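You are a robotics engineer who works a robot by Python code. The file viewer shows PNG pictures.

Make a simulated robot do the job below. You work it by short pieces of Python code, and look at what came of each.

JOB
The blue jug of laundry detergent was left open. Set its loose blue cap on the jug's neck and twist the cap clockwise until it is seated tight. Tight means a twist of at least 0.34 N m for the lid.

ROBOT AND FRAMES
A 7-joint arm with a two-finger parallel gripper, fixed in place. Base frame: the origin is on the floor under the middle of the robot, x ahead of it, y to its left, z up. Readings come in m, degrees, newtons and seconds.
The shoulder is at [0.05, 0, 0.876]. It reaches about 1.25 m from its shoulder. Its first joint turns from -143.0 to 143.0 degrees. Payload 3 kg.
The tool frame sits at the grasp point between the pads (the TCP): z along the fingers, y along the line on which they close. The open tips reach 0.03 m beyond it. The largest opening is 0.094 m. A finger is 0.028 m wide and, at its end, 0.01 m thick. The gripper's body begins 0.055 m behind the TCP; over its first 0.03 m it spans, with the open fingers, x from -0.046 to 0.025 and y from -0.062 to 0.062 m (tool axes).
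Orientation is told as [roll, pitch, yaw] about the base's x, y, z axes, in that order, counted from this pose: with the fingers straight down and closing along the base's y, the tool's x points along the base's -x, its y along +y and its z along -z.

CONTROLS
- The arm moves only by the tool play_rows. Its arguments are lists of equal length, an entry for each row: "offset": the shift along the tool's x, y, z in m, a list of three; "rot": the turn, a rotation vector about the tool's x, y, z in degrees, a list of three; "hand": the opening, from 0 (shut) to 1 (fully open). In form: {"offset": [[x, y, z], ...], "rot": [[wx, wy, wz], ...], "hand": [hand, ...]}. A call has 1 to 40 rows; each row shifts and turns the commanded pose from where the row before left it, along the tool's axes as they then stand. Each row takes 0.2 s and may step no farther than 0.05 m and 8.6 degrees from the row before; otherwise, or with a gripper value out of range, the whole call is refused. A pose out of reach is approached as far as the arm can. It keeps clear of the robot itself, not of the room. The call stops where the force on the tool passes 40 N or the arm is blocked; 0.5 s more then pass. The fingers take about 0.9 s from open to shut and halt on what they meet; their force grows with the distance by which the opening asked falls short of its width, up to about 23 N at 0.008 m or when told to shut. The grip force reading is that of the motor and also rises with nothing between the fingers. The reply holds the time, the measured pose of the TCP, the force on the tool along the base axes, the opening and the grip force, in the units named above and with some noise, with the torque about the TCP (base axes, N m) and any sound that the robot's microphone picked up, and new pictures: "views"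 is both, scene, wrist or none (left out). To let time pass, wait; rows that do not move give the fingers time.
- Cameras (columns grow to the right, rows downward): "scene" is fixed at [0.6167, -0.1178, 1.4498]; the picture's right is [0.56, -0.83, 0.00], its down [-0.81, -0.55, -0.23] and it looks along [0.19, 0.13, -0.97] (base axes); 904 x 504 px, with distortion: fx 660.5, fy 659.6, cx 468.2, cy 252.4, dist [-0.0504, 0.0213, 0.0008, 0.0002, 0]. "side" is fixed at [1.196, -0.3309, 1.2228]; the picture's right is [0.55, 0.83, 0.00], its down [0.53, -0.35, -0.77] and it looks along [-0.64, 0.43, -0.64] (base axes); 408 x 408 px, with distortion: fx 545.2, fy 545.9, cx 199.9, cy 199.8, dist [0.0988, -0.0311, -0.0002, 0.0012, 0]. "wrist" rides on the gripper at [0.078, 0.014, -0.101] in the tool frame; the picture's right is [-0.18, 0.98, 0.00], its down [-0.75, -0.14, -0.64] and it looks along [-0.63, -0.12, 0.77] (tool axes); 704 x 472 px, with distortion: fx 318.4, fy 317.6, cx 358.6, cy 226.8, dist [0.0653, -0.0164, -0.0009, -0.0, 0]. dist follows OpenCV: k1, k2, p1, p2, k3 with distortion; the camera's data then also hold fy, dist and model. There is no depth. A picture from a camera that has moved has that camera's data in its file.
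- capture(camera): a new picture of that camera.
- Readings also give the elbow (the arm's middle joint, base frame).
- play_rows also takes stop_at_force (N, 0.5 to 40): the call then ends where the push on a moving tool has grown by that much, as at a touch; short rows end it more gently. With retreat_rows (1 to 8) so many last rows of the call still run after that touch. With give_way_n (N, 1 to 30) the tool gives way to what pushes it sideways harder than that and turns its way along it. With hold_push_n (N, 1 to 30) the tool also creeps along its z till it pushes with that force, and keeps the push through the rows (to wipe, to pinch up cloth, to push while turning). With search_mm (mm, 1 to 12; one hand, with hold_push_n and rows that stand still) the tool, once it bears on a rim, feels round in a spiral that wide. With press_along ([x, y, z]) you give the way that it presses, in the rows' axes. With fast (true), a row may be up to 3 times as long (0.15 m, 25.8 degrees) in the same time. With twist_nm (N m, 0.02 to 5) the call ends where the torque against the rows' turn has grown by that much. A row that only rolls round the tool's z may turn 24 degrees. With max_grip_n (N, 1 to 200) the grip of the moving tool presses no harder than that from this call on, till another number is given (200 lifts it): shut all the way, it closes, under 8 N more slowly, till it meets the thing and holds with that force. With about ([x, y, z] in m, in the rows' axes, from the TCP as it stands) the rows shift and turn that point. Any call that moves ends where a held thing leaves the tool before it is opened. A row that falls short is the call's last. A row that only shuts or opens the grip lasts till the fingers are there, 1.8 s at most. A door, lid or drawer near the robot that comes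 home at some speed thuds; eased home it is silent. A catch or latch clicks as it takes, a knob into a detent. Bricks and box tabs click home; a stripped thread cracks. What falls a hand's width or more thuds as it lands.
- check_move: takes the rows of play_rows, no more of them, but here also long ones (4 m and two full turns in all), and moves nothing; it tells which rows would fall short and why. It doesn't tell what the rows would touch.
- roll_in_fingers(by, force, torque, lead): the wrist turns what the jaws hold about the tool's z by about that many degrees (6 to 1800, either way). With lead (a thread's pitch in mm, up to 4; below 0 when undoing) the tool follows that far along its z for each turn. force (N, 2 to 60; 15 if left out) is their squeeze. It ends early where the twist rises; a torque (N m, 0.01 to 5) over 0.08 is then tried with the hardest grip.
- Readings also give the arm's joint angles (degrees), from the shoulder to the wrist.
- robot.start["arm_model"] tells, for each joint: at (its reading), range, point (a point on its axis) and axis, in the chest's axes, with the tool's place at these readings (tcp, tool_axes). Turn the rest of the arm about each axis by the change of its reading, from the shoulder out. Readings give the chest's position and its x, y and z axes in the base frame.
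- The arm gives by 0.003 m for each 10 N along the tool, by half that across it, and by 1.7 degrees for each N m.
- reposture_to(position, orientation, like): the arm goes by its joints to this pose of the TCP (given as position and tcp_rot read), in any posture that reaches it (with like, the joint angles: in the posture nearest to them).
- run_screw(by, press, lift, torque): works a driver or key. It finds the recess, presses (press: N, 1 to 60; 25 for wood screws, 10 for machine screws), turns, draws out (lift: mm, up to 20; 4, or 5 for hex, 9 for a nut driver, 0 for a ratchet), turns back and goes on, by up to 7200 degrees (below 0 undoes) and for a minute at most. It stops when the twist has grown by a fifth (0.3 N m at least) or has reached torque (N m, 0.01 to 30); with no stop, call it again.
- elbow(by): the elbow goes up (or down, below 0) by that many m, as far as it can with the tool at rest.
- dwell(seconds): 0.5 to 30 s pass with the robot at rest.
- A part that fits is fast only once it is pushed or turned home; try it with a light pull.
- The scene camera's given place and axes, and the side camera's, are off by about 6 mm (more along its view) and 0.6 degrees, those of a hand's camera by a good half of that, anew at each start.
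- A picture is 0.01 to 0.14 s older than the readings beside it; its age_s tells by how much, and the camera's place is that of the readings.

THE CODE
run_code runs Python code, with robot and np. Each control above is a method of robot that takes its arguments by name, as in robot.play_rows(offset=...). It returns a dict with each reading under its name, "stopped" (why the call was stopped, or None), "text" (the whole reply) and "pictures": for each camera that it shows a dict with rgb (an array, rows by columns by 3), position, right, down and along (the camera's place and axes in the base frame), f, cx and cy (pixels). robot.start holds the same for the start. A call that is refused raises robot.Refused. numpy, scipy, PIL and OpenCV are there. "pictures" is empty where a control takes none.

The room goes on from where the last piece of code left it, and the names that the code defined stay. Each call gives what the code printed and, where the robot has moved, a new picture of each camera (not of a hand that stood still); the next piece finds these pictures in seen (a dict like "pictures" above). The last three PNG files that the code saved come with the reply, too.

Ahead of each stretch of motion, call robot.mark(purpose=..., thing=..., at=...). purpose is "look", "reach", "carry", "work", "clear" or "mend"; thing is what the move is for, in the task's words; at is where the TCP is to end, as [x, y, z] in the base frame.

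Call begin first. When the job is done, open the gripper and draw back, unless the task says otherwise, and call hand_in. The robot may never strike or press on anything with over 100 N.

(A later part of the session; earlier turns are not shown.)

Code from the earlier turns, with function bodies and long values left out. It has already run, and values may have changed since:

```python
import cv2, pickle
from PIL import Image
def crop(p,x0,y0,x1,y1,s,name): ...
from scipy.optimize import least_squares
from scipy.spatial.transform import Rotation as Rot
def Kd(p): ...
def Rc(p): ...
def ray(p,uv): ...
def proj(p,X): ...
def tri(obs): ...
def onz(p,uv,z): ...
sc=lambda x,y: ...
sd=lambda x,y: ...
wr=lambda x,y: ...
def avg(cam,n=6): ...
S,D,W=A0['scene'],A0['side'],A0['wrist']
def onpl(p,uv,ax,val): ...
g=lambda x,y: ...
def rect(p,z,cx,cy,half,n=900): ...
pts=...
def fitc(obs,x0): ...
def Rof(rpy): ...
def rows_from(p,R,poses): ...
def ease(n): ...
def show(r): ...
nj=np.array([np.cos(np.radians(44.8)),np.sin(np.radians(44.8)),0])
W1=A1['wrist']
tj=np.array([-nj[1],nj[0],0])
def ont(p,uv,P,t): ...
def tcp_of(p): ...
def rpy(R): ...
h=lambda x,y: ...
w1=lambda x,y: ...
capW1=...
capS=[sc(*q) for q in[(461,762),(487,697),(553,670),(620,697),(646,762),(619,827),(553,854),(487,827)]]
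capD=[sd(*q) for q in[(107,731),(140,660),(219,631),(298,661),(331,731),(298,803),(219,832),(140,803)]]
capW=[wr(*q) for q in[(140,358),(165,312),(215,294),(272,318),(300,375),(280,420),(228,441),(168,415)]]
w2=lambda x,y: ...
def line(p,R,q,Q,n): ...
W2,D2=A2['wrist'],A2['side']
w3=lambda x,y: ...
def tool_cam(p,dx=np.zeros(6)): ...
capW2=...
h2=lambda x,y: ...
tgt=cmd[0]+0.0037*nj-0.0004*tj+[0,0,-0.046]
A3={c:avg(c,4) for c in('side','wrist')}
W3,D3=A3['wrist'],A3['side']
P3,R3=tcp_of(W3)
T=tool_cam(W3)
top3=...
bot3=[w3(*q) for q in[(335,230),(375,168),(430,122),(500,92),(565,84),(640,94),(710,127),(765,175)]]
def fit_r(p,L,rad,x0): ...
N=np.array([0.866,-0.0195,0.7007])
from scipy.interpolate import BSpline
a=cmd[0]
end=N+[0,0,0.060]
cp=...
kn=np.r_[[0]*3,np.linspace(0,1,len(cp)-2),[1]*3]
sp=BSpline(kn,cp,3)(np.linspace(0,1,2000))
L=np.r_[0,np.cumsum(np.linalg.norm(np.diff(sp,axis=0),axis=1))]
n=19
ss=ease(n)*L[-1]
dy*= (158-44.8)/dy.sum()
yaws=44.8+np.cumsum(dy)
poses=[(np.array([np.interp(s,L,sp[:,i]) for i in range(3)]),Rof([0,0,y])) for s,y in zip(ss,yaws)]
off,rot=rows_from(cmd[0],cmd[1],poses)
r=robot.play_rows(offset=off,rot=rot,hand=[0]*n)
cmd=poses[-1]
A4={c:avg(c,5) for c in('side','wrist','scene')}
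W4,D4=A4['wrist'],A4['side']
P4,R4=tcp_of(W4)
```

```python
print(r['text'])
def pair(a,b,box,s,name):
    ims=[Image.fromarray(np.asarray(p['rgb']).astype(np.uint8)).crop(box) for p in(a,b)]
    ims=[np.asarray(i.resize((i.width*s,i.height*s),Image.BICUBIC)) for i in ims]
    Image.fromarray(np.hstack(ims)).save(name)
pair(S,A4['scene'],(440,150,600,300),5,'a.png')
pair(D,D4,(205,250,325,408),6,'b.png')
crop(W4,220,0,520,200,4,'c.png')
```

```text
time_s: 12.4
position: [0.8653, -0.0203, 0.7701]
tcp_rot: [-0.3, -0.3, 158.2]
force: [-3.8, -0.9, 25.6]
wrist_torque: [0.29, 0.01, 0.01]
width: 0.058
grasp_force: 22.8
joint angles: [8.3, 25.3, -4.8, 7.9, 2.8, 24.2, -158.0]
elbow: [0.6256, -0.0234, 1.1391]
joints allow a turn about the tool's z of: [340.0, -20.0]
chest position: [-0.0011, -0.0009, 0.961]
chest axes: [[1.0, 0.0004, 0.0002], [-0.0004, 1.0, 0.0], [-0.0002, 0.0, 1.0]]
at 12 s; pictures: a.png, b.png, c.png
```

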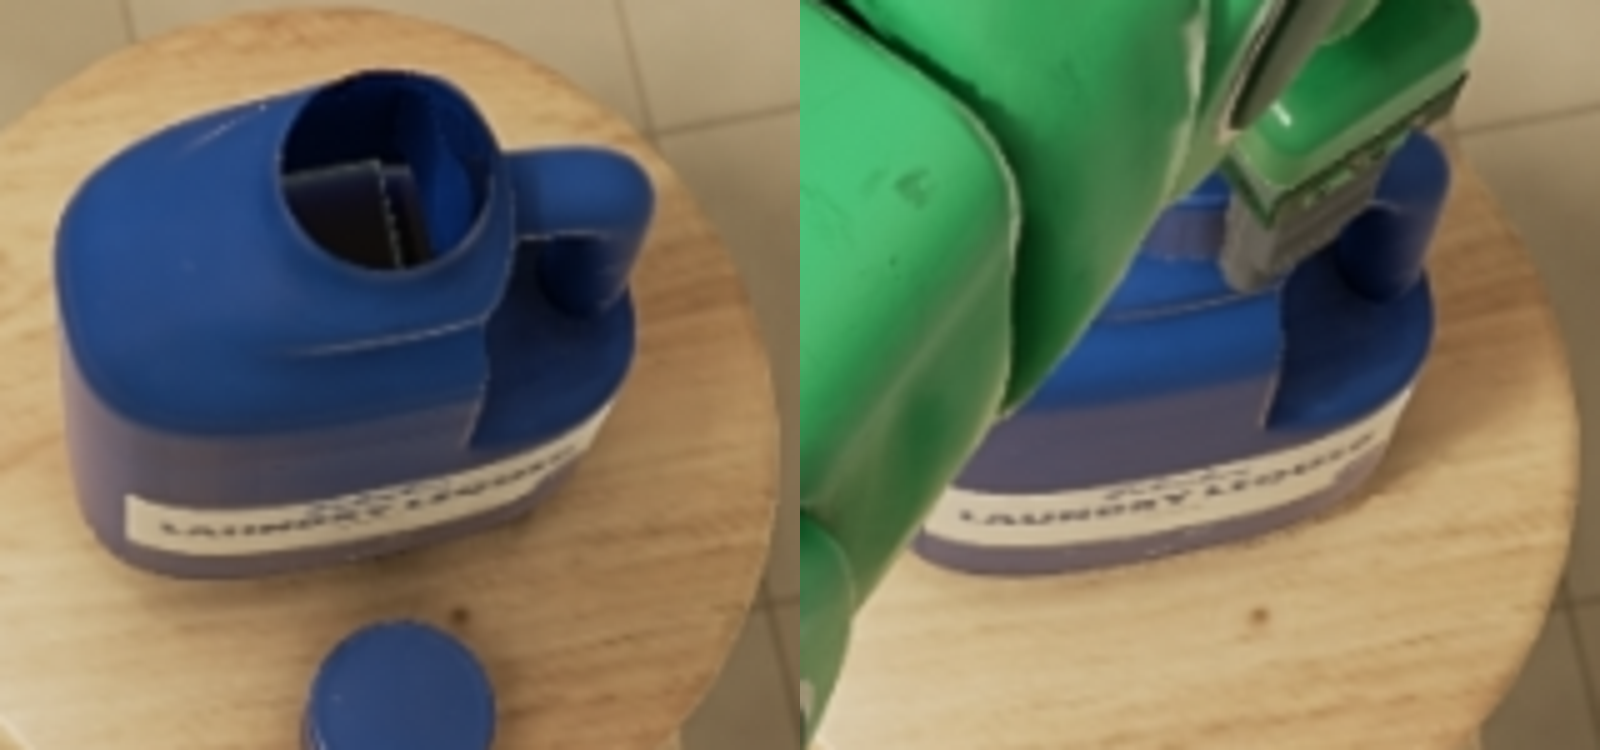

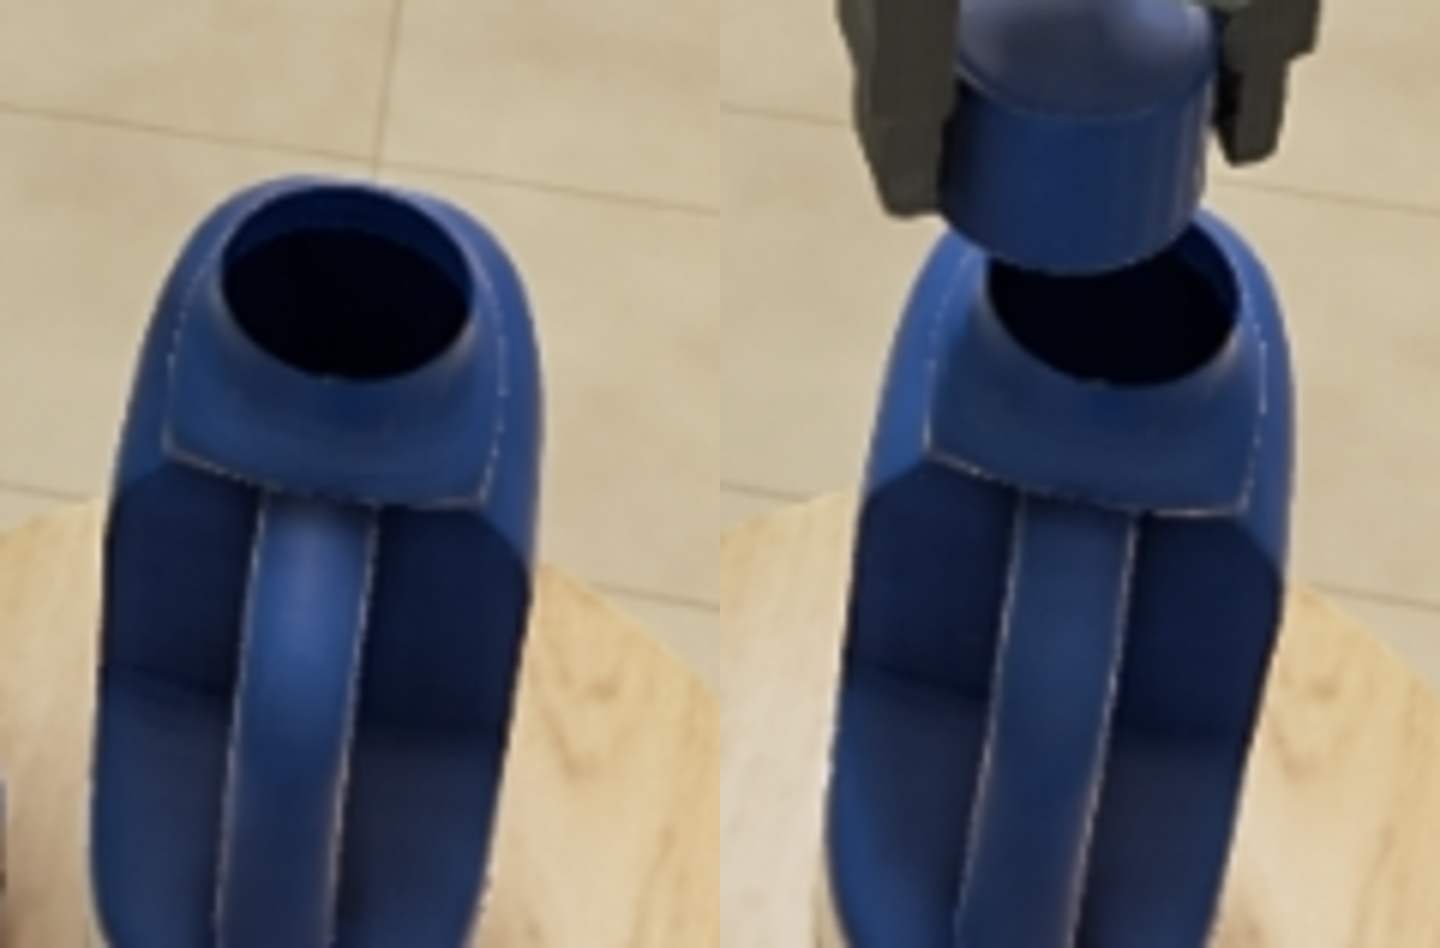

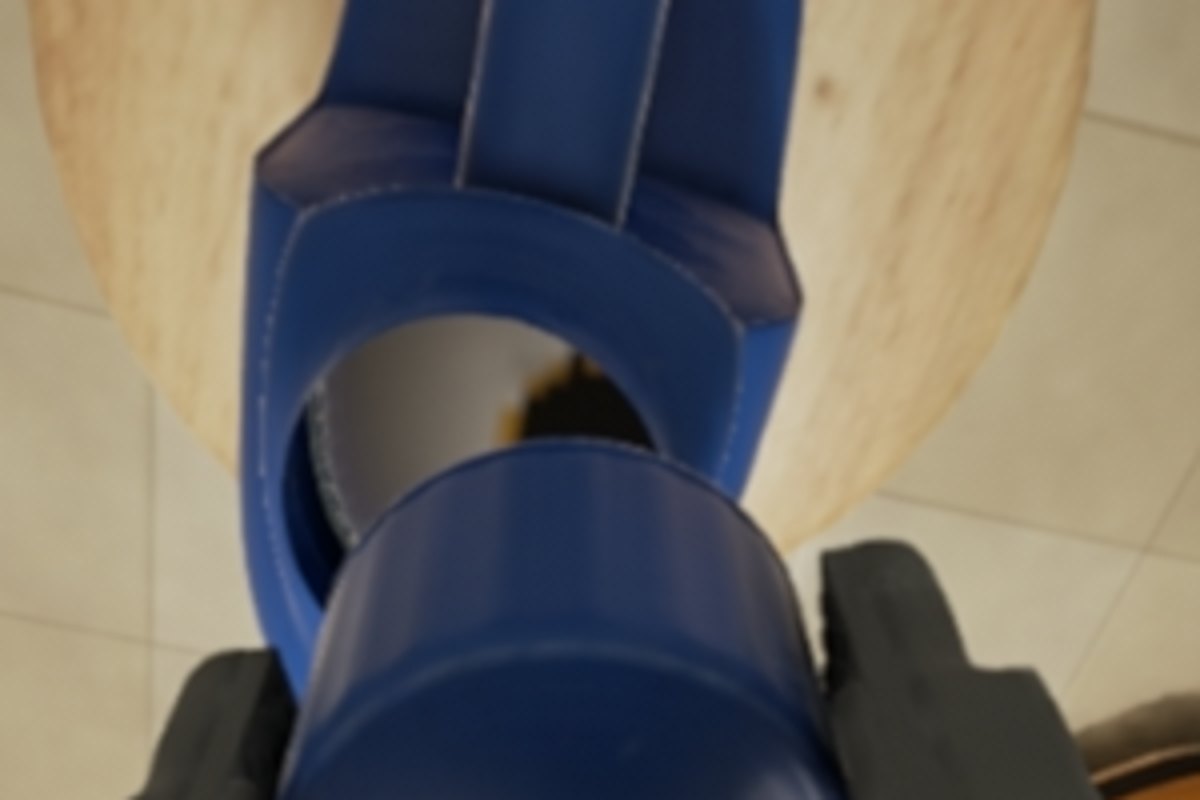

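```python
tgt=cmd[0]+[0,0,0.014]
robot.mark(purpose="mend",thing="blue cap",at=tgt.tolist())
dz=[0.003,0.003,0.002,0.0015,0.0015,0.0015,0.0015]
r=robot.play_rows(offset=[[0,0,-d] for d in dz],rot=[[0,0,0]]*7,hand=[0]*7);show(r);cmd=(tgt,cmd[1]);r5=r
import time;time.sleep(1.0)
A5={c:avg(c,5) for c in('side','wrist','scene')}
W5,D5=A5['wrist'],A5['side']
P5,R5=tcp_of(W5);print(P5,rpy(R5))
pair(S,A5['scene'],(440,150,600,300),5,'a.png')
pair(D,D5,(205,220,325,408),6,'b.png')
crop(W5,220,20,520,290,4,'c.png')
```

```text
{'stopped': None, 'time_s': 14.3, 'position': [0.8657, -0.0222, 0.7747], 'tcp_rot': [0.1, -0.3, 158.0], 'force': [-0.8, 0.4, -0.2], 'wrist_torque': [0.01, 0.01, -0.02], 'width': 0.058, 'grasp_force': 22.6, 'joint angles': [8.3, 25.2, -4.9, 7.8, 2.6, 24.5, -157.6], 'elbow': [0.6256, -0.0206, 1.1438], "joints allow a turn about the tool's z of": [340.0, -20.0]}
[ 0.86578767 -0.0227625   0.77337726] [  0.19  -0.31 158.02]
at 14 s; pictures: scene, wrist, side, a.png, b.png, c.png
```

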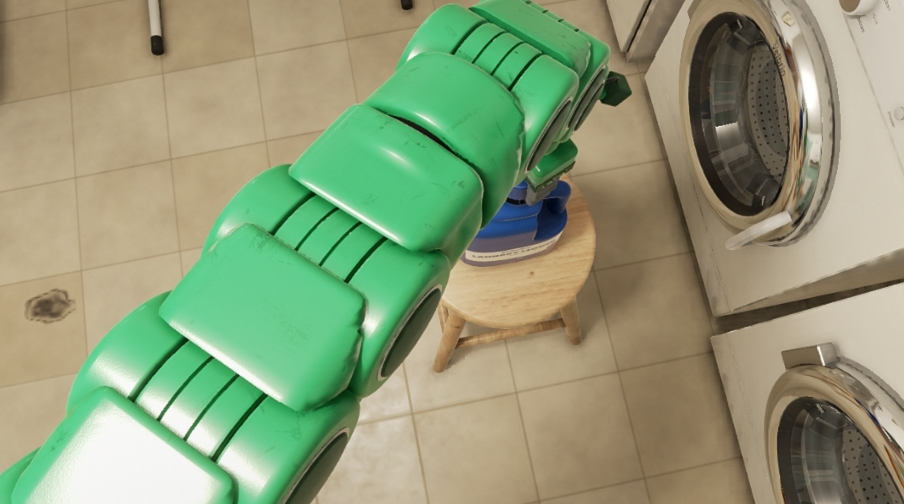

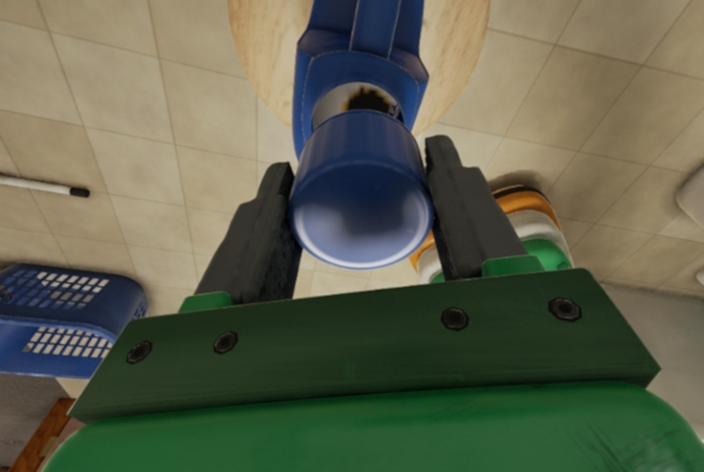

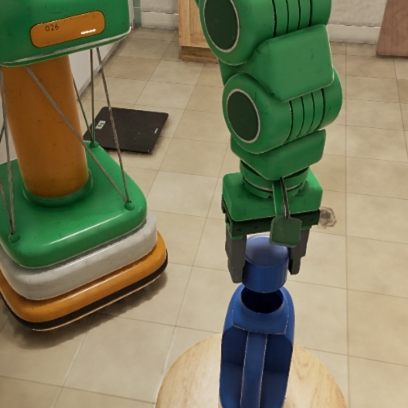

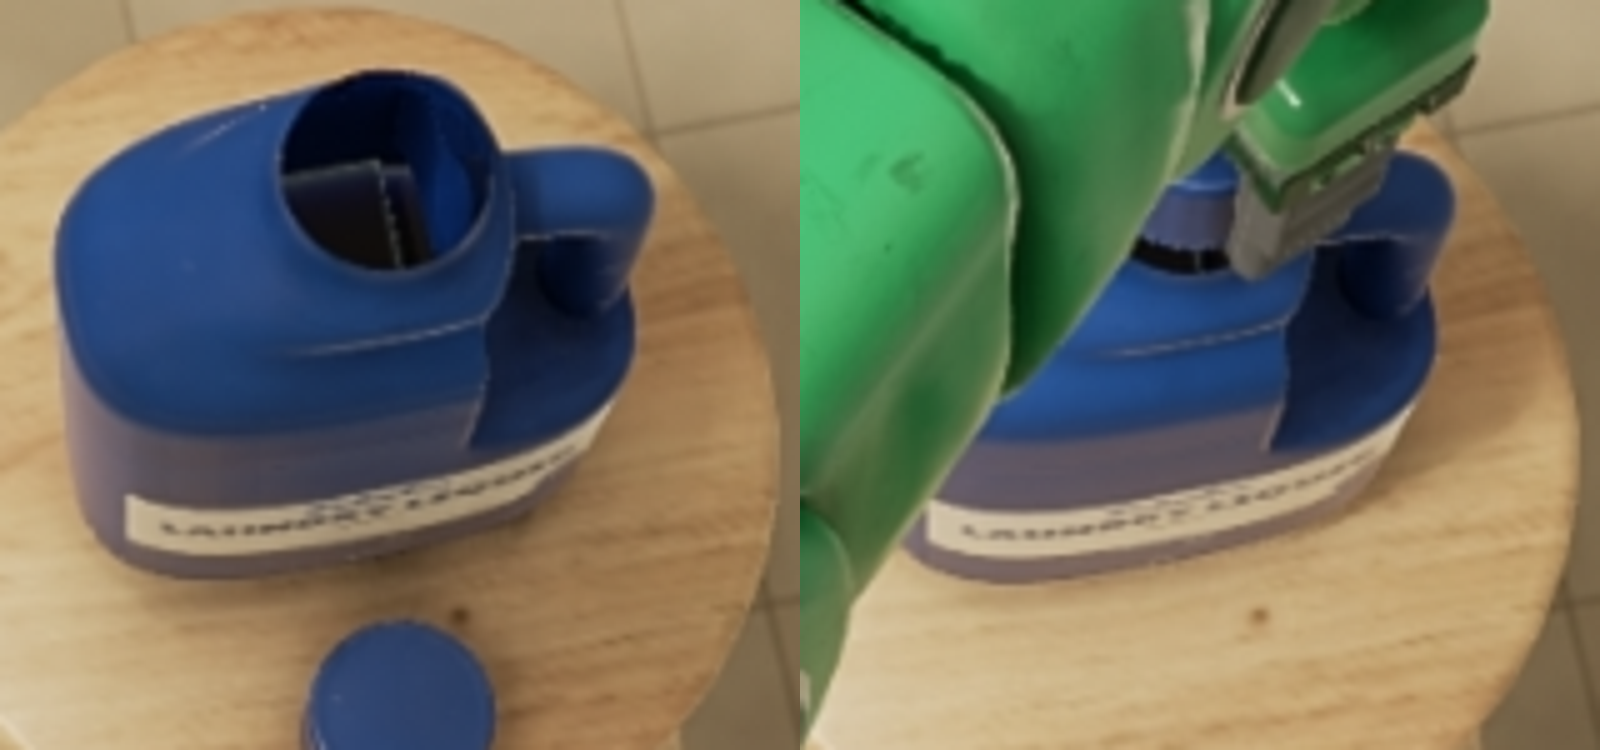

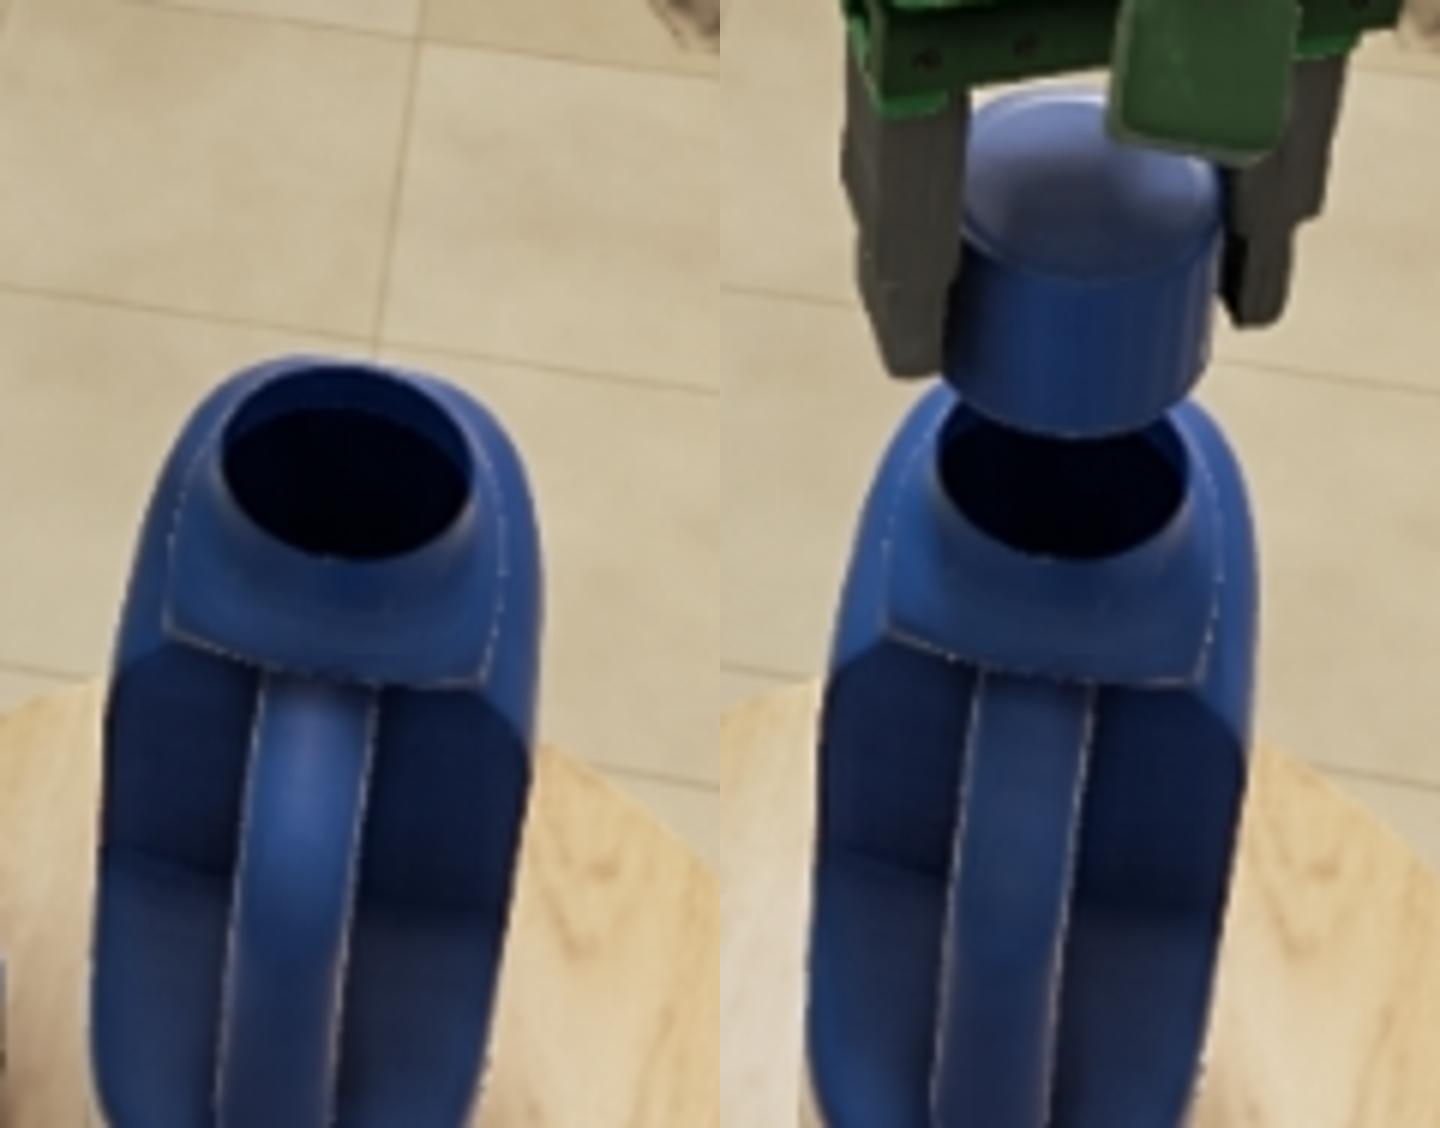

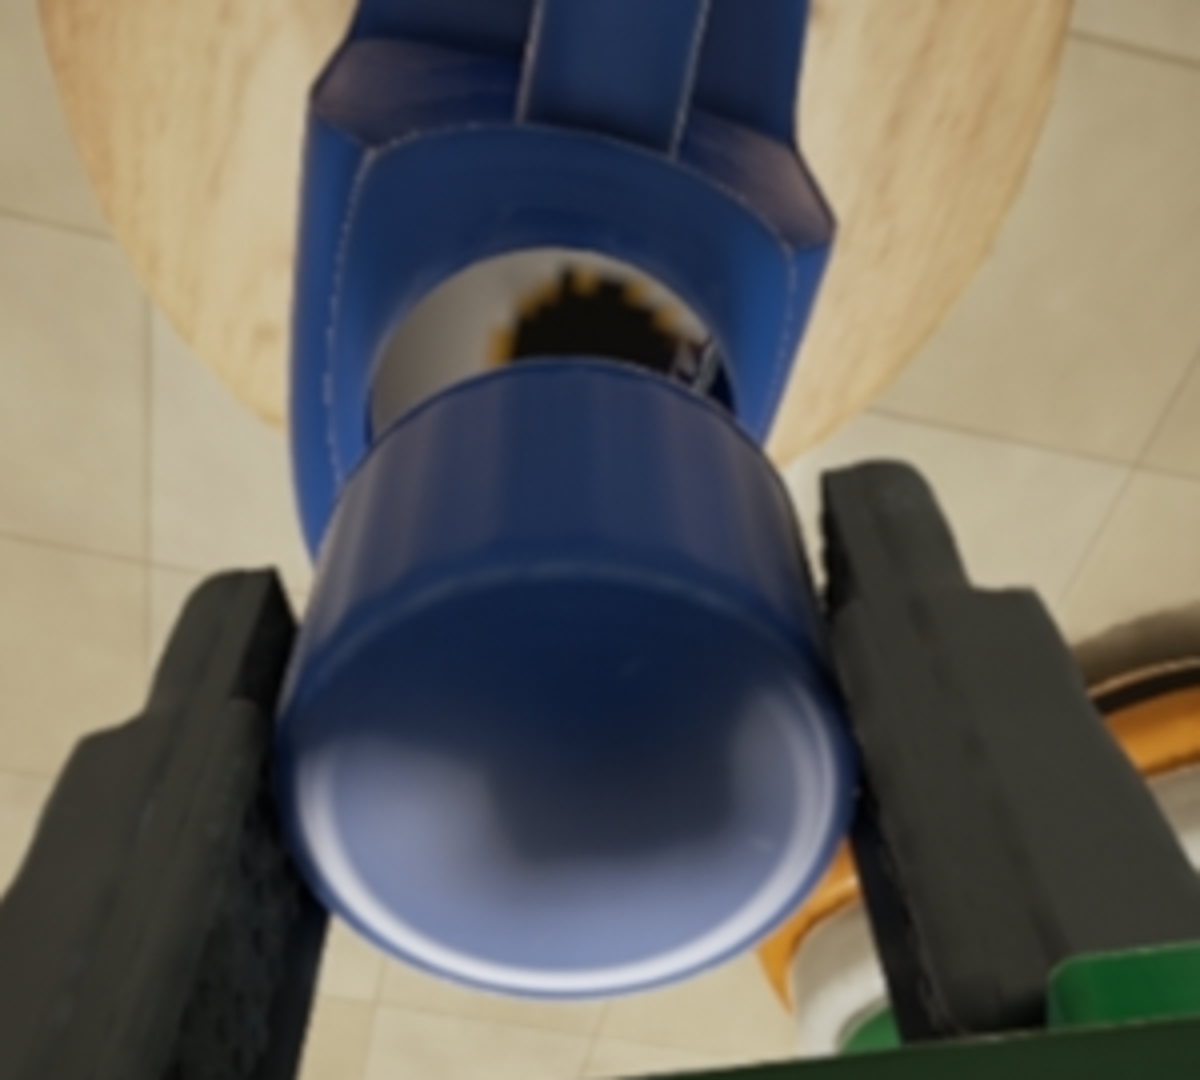

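```python
from scipy.ndimage import map_coordinates,gaussian_filter1d
def refine(p,c,rad,angs,R=np.eye(3),w=3.0):
    im=np.asarray(p['rgb'],float);out=[]
    for a in np.radians(angs):
        d=R@np.array([np.cos(a),np.sin(a),0]);t=R@np.array([-np.sin(a),np.cos(a),0])
        u=proj(p,c+rad*d)[0];tt=proj(p,c+rad*d+1e-4*t)[0]-u;nn=np.array([tt[1],-tt[0]]);nn/=np.linalg.norm(nn)
        s=np.arange(-w,w+.01,.1);xy=u+s[:,None]*nn
        v=np.array([map_coordinates(im[...,k],[xy[:,1],xy[:,0]],order=3) for k in range(3)])
        gr=np.linalg.norm(gaussian_filter1d(v,4,axis=1,order=1,mode='nearest'),axis=0);out.append(tuple(xy[gr.argmax()]))
    return out
def draw(p,Ls,box,s,name):
    im=Image.fromarray(np.asarray(p['rgb']).astype(np.uint8)).crop(box);im=np.array(im.resize((im.width*s,im.height*s),Image.BICUBIC))
    for L in Ls:
        for u,v in L: cv2.circle(im,(int((u+.5-box[0])*s),int((v+.5-box[1])*s)),2,(255,60,0),-1)
    Image.fromarray(im).save(name)
def fit_z(p,L,z,x0):
    f=lambda x:[np.linalg.norm(onz(p,uv,z)[:2]-x[:2])-x[2] for uv in L]
    s=least_squares(f,x0);return s.x.round(4),np.std(s.fun).round(5)
w5=lambda x,y:(220+x/4-.5,20+y/4-.5)
nW=[w5(*q) for q in[(368,420),(378,355),(425,296),(490,258),(555,247),(630,263),(690,310),(725,365),(738,405)]]
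x,_=fit_z(W5,nW,0.7007,[.866,-.02,.025]);print(x)
nW=refine(W5,np.r_[x[:2],.7007],x[2],np.arange(-110,50,8),w=2)
nD=refine(D5,np.array([.8665,-.019,.7007]),.0255,np.arange(-140,55,8),w=2.5)
print('neck wrist',fit_z(W5,nW,0.7007,[.866,-.02,.025]),'side',fit_z(D5,nD,0.7007,[.866,-.02,.025]),'joint',fitc([(W5,nW),(D5,nD)],[.866,-.02,.7,.025]))
cb=P5+R5@np.array([0.001,0,0.033])
cW=refine(W5,cb,.029,np.arange(-70,40,6),w=3)
d5=lambda x,y:(205+(x-720)/6-.5,220+y/6-.5)
cD=[d5(*q) for q in[(945,372),(975,405),(1020,428),(1075,437),(1130,430),(1175,402),(1203,365),(1210,335)]]
tD=[d5(*q) for q in[(972,130),(1020,97),(1080,86),(965,225),(1010,262),(1085,281),(1160,268),(1205,235),(1224,185)]]
tW=refine(W5,P5+R5@np.array([0.001,0,-0.0035]),.029,np.arange(110,200,6),w=3)
for rad in(.0283,.029):print(rad,'cap bottom wrist',fit_r(W5,cW,rad,cb),'side',fit_r(D5,cD,rad,cb),'top side',fit_r(D5,tD,rad,cb))
print('joint bottom',fitc([(W5,cW),(D5,cD)],np.r_[cb,.029]),'top',fitc([(W5,tW),(D5,tD)],np.r_[cb,.029]))
for z in(.738,.74,.742):print(z,fit_z(W5,cW,z,[.866,-.02,.029]),fit_z(D5,cD,z,[.866,-.02,.029]),fit_z(D5,tD,z+.0365,[.866,-.02,.029]))
draw(W5,[nW,cW,tW],(270,60,460,280),5,'a.png');draw(D5,[nD,cD,tD],(220,225,310,330),9,'b.png')
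```

```text
[ 0.8694 -0.0232  0.0262]
neck wrist (array([ 0.8694, -0.023 ,  0.0262]), np.float64(0.00018)) side (array([ 0.8655, -0.0192,  0.026 ]), np.float64(0.00015)) joint (array([ 0.87216143, -0.02514594,  0.71073211,  0.02536448]), np.float64(0.0003026818942947103))
0.0283 cap bottom wrist (array([ 0.8695, -0.0258,  0.7483]), np.float64(0.00033)) side (array([ 0.8581, -0.0147,  0.7303]), np.float64(0.00039)) top side (array([ 1.216 , -0.3509,  1.2228]), np.float64(0.0))
0.029 cap bottom wrist (array([ 0.8679, -0.0249,  0.7451]), np.float64(0.00034)) side (array([ 0.8497, -0.0069,  0.7182]), np.float64(0.0004)) top side (array([ 1.2165, -0.3514,  1.2228]), np.float64(0.0))
joint bottom (array([ 0.8704831 , -0.02626267,  0.74873406,  0.02746686]), np.float64(0.0003593582205219298)) top (array([ 0.86608055, -0.02201561,  0.78036229,  0.02453673]), np.float64(0.0014431839471262071))
0.738 (array([ 0.8645, -0.0228,  0.0304]), np.float64(0.00035)) (array([ 0.8633, -0.0196,  0.0278]), np.float64(0.00038)) (array([ 0.8603, -0.0159,  0.0263]), np.float64(0.00056))
0.74 (array([ 0.8655, -0.0234,  0.03  ]), np.float64(0.00035)) (array([ 0.8647, -0.0209,  0.0277]), np.float64(0.00038)) (array([ 0.8618, -0.0173,  0.0262]), np.float64(0.00056))
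0.742 (array([ 0.8665, -0.024 ,  0.0295]), np.float64(0.00034)) (array([ 0.8661, -0.0222,  0.0276]), np.float64(0.00038)) (array([ 0.8633, -0.0187,  0.0261]), np.float64(0.00056))
at 14 s; pictures: a.png, b.png
```

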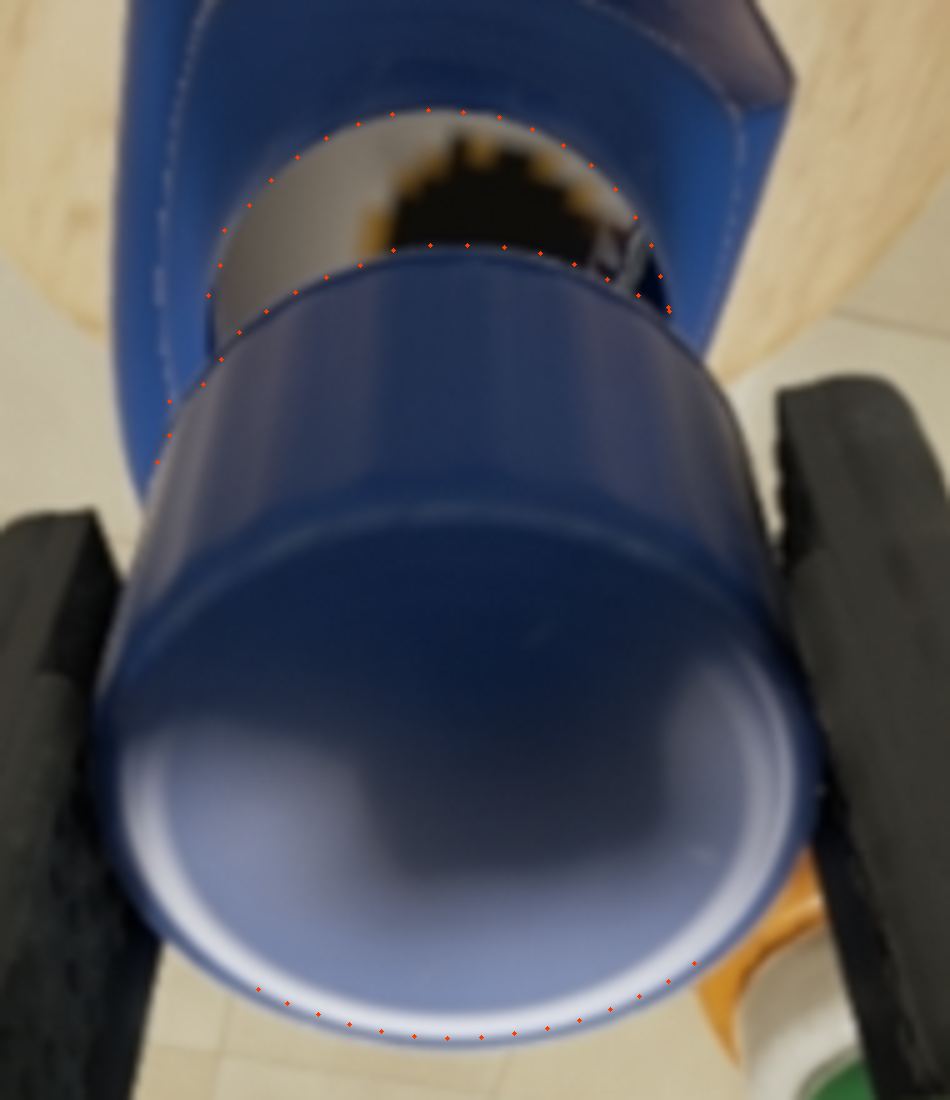

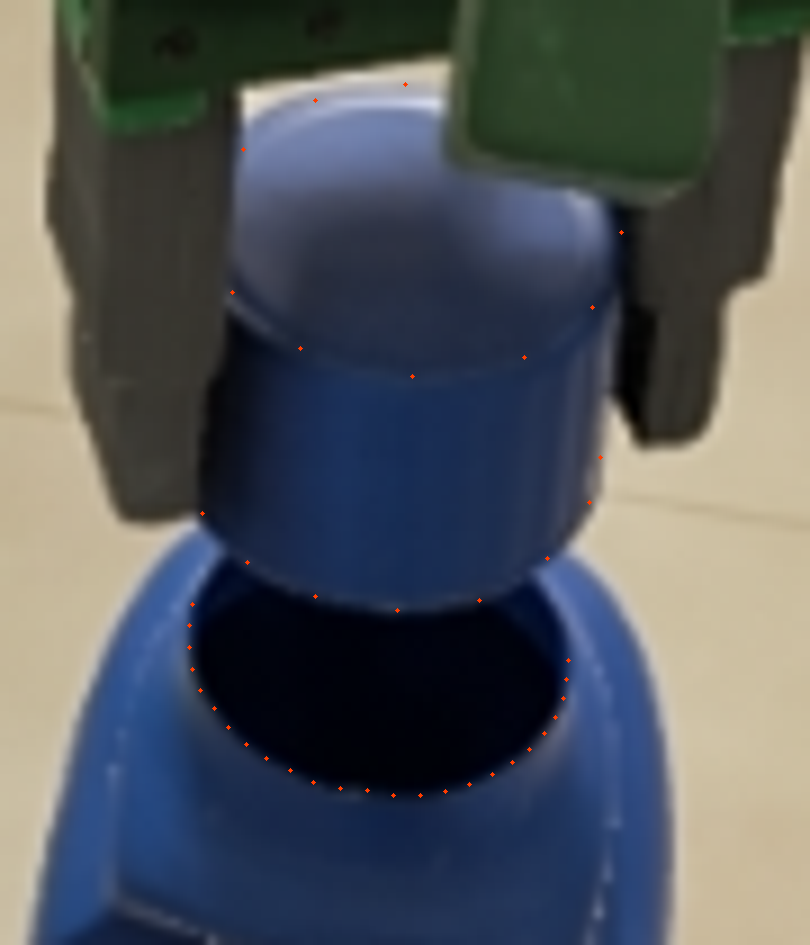

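```python
S5=A5['scene']
crop(S5,490,130,590,220,11,'a.png')
# rail corners / screws in the side picture
crop(D5,215,190,330,300,9,'b.png')
crop(W5,270,60,460,280,5,'c.png')
```

```text
at 14 s; pictures: a.png, b.png, c.png
```

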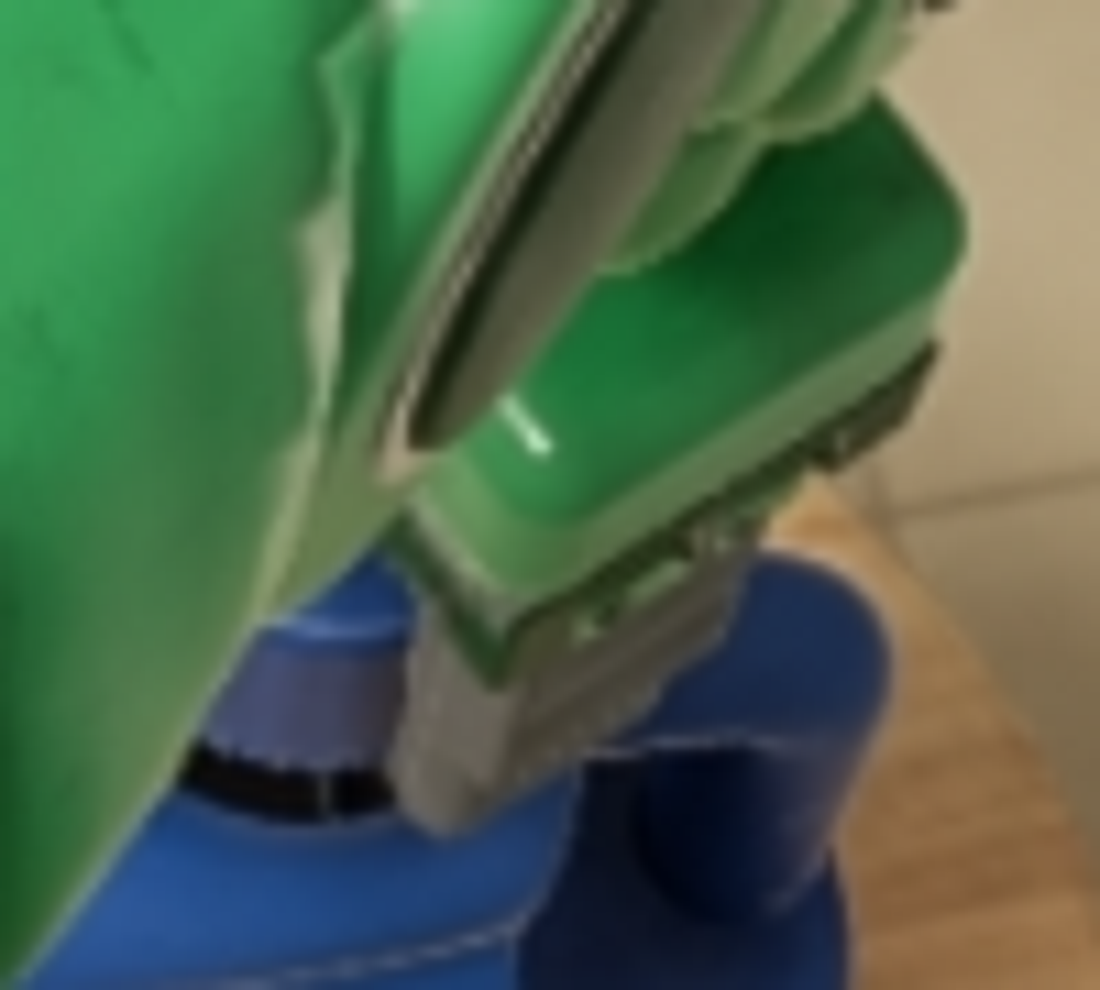

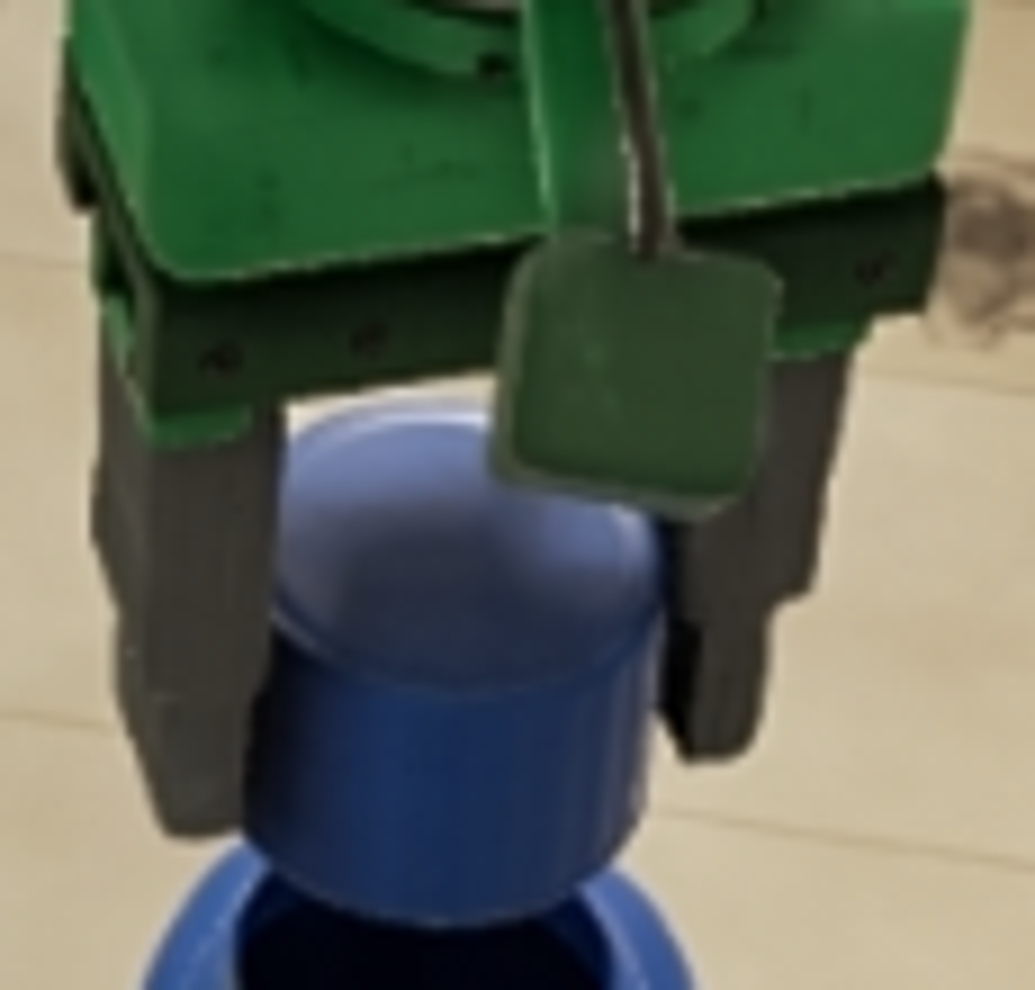

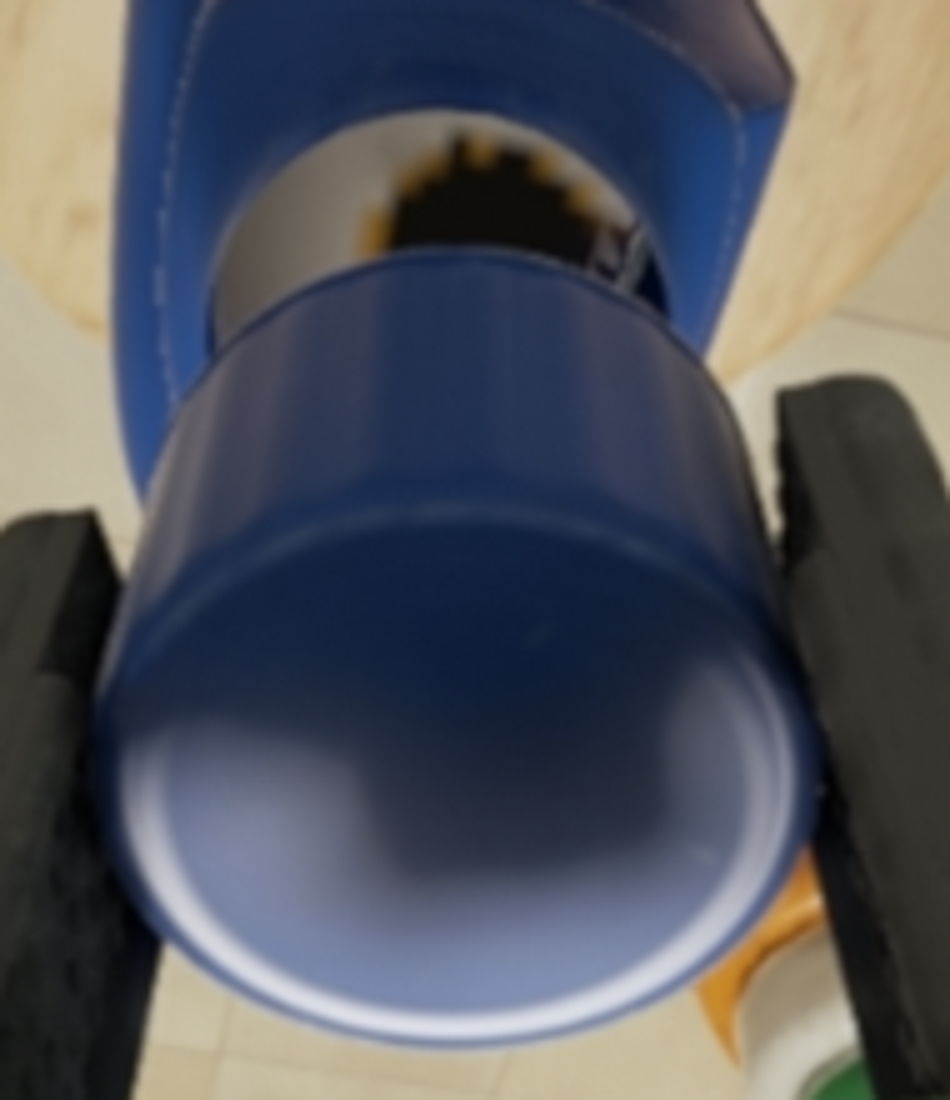

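```python
s5=lambda x,y:(490+x/11-.5,130+y/11-.5)
d9=lambda x,y:(215+x/9-.5,190+y/9-.5)
w9=lambda x,y:(270+x/5-.5,60+y/5-.5)
def pert(p,dx):
    M=Rot.from_rotvec(dx[3:]).as_matrix()@Rc(p);q=dict(p);q.update(position=p['position']+Rc(p).T@dx[:3],right=M[0],down=M[1],along=M[2]);return q
th=np.linspace(0,2*np.pi,181)
def circ_res(p,L,c,rad,R=np.eye(3)):
    uv=proj(p,c+rad*np.c_[np.cos(th),np.sin(th),0*th]@R.T);L=np.array(L);m=(uv[1:]+uv[:-1])/2;t=uv[1:]-uv[:-1];t/=np.linalg.norm(t,axis=1)[:,None]
    i=np.linalg.norm(L[:,None]-m[None],axis=2).argmin(1);d=L-m[i];return d[:,0]*t[i,1]-d[:,1]*t[i,0]
cW2=cW[:15]+[w9(705,358),w9(735,410)]
tW2=[w9(*q) for q in[(165,905),(230,975),(340,1033),(450,1051),(560,1037),(680,982),(760,905)]]
cS=[s5(*q) for q in[(200,742),(250,762),(310,770),(375,768)]]
nS5=[s5(*q) for q in[(180,785),(240,812),(310,822),(380,812)]]
nS0=refine(S,np.array([.8675,-.019,.7007]),.026,np.arange(-60,100,10),w=2)+[sc(*q) for q in[(431,225),(452,280),(490,310),(535,320),(590,308),(625,275)]]
nD0=refine(D,np.array([.8665,-.0185,.7007]),.026,np.arange(-140,55,8),w=2)
def res(x,out=False):
    eS,eD,eW=x[0:6],x[6:12],x[12:18];cx,cy,zb,hh,rc=x[18:23];Nn=x[23:26];rn=x[26];a,b,z1,z2=x[27:31];U1=x[31:34];U2=x[34:37];sh=x[37:39];c0=x[39:42];tl=x[42:44];off_=x[44:46];lab=x[46:49];lab2=x[49:52]
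    s,d,w=pert(S,eS),pert(D,eD),pert(W5,eW);o=[]
    Rk=R5@Rot.from_rotvec([tl[0],tl[1],0]).as_matrix()
    B=P5+R5@[cx,cy,zb];Tp=B-Rk[:,2]*hh
    o+=[circ_res(w,cW2,B,rc,Rk)/.6,circ_res(w,tW2,Tp,rc-.0005,Rk)/1,circ_res(d,cD,B,rc,Rk)/.5,circ_res(d,tD[:3],Tp,rc-.0005,Rk)/.7,circ_res(s,cS,B,rc,Rk)/.5]
    o+=[circ_res(w,nW,Nn,rn)/.7,circ_res(d,nD,Nn,rn)/.7,circ_res(s,nS5,Nn,rn)/.5,circ_res(s,nS0,Nn+np.r_[sh,0],rn)/.7,circ_res(d,nD0,Nn+np.r_[sh,0],rn)/.7,(proj(pert(W,eW),Nn+np.r_[sh,0])[0]-wr(418,903))/.6]
    tp=lambda v:P5+R5@(np.array(v)+np.r_[off_,0])
    for p,v,uv in[(w,(a,-b,z1),w2(265,640)),(w,(a,-b,z2),w2(135,828)),(w,(a,b,z1),w2(1172,535)),(w,(a,b,z2),w2(1324,737)),(d,(a,b,z2),d9(157,285)),(d,(a,b,z1),d9(153,418)),(d,(a,-b,z2),d9(944,180)),(d,(a,-b,z1),d9(926,308)),(s,(a,b,z2),s5(940,342)),(s,(a,b,z1),s5(915,420)),(s,(-a,b,z2),s5(510,628)),(s,(-a,b,z1),s5(497,688))]:
        o.append((proj(p,tp(v))[0]-uv)/(1.5 if p is w else .5))
    for p,X,uv in[(w,U1,w5(795,250)),(d,U1,d5(886,625)),(s,U1,s5(525,918)),(w,U2,w5(365,150)),(d,U2,d5(1200,683))]:o.append((proj(p,X)[0]-uv)/.8)
    for X,k,q in((lab,'label top',w2(940,408)),(lab2,'label bot',w2(909,334))):
        o+=[(proj(s,X)[0]-pts[k][0][1])/.6,(proj(pert(W,eW),X)[0]-pts[k][1][1])/.6,(proj(pert(W1,eW),X)[0]-q)/1.]
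    for p,L in((s,capS),(d,capD),(pert(W,eW),capW),(pert(W1,eW),capW1),(pert(W2,eW),capW2)):o.append(circ_res(p,L,c0,rc-.0003)/1.5)
    for e,k in((eS,1),(eD,1),(eW,.55)):o.append(e/(k*np.r_[.004,.004,.008,[np.radians(.45)]*3]))
    o+=[sh/.001,tl/np.radians([.3,1]),off_/.001,[(U1[2]-U2[2])/.0005,(cy-off_[1])/.0004]]
    if out:return B,Nn
    return np.concatenate(o)
x0=np.r_[np.zeros(18),.001,0,.033,.036,.0283,.867,-.021,.7,.026,.023,.046,-.056,-.072,.859,-.058,.667,.905,-.012,.667,0,0,.796,-.09,.486,0,0,0,0,.795,.01,.55,.795,.01,.49]
sol=least_squares(res,x0,x_scale=1e-3);x=sol.x
B,Nn=res(x,True);print('rms',np.sqrt(np.mean(sol.fun**2)),'B',B,'N',Nn,'N-B',(Nn-B).round(4))
print('cap in tool',x[18:23].round(4),'tilt',np.degrees(x[42:44]),'axis off',x[44:46].round(4),'rail',x[27:31].round(4),'rn',x[26])
for i in range(3):print(x[6*i:6*i+3].round(4),np.degrees(x[6*i+3:6*i+6]).round(2))
```

```text
rms 0.6326864157246828 B [ 0.86428231 -0.02188724  0.73768318] N [ 0.8679213  -0.02125765  0.70056388] N-B [ 0.0036  0.0006 -0.0371]
cap in tool [-0.0015 -0.0004  0.0357  0.0389  0.0284] tilt [-0.00182661 -1.05573251] axis off [-0.0007 -0.0006] rail [ 0.0234  0.047  -0.0579 -0.0769] rn 0.025879433934744813
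[-0.001  -0.0031 -0.0065] [ 0.32 -0.18 -0.18]
[ 0.0006  0.0042 -0.0017] [-0.16  0.1   0.02]
[0.0011 0.0013 0.0033] [-0.04  0.55  0.15]
at 14 s; pictures: none, as the robot has not moved
```

```python
a=cmd[0]+[0.0028,0.0009,0];Q=Rof([-0.1,0.3,158])
poses=[(a,Q),(a+[0,0,-0.001],Q)]+[(a+[0,0,-0.001-0.002*i],Q) for i in range(1,5)]+[(a+[0,0,-0.009-0.003*i],Q) for i in range(1,11)]
off,rot=rows_from(cmd[0],cmd[1],poses)
robot.mark(purpose="carry",thing="blue cap",at=[0.8685,-0.0213,0.742])
r=robot.play_rows(offset=off,rot=rot,hand=[0]*len(off),stop_at_force=4);print(r['text']);r6=r
A6={c:avg(c,3) for c in('side','wrist')}
W6,D6=A6['wrist'],A6['side']
P6,R6=tcp_of(W6);print(P6,rpy(R6))
pair(D5,D6,(205,220,325,408),6,'b.png')
crop(W6,220,20,520,290,4,'c.png')
```

```text
time_s: 17.8
position: [0.8703, -0.0204, 0.7376]
tcp_rot: [0.2, 0.4, 158.2]
force: [0.0, -1.3, -0.4]
wrist_torque: [-0.05, 0.03, 0.04]
width: 0.058
grasp_force: 22.5
joint angles: [8.6, 26.3, -5.2, 7.6, 1.9, 23.4, -157.1]
elbow: [0.6328, -0.0223, 1.1138]
joints allow a turn about the tool's z of: [340.0, -20.0]
chest position: [-0.0009, -0.0009, 0.961]
chest axes: [[1.0, 0.0004, -0.0001], [-0.0004, 1.0, 0.0], [0.0001, 0.0, 1.0]]
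[ 0.86930853 -0.02153589  0.73513709] [9.0000e-02 4.0000e-01 1.5791e+02]
at 18 s; pictures: scene, wrist, side, b.png, c.png
```

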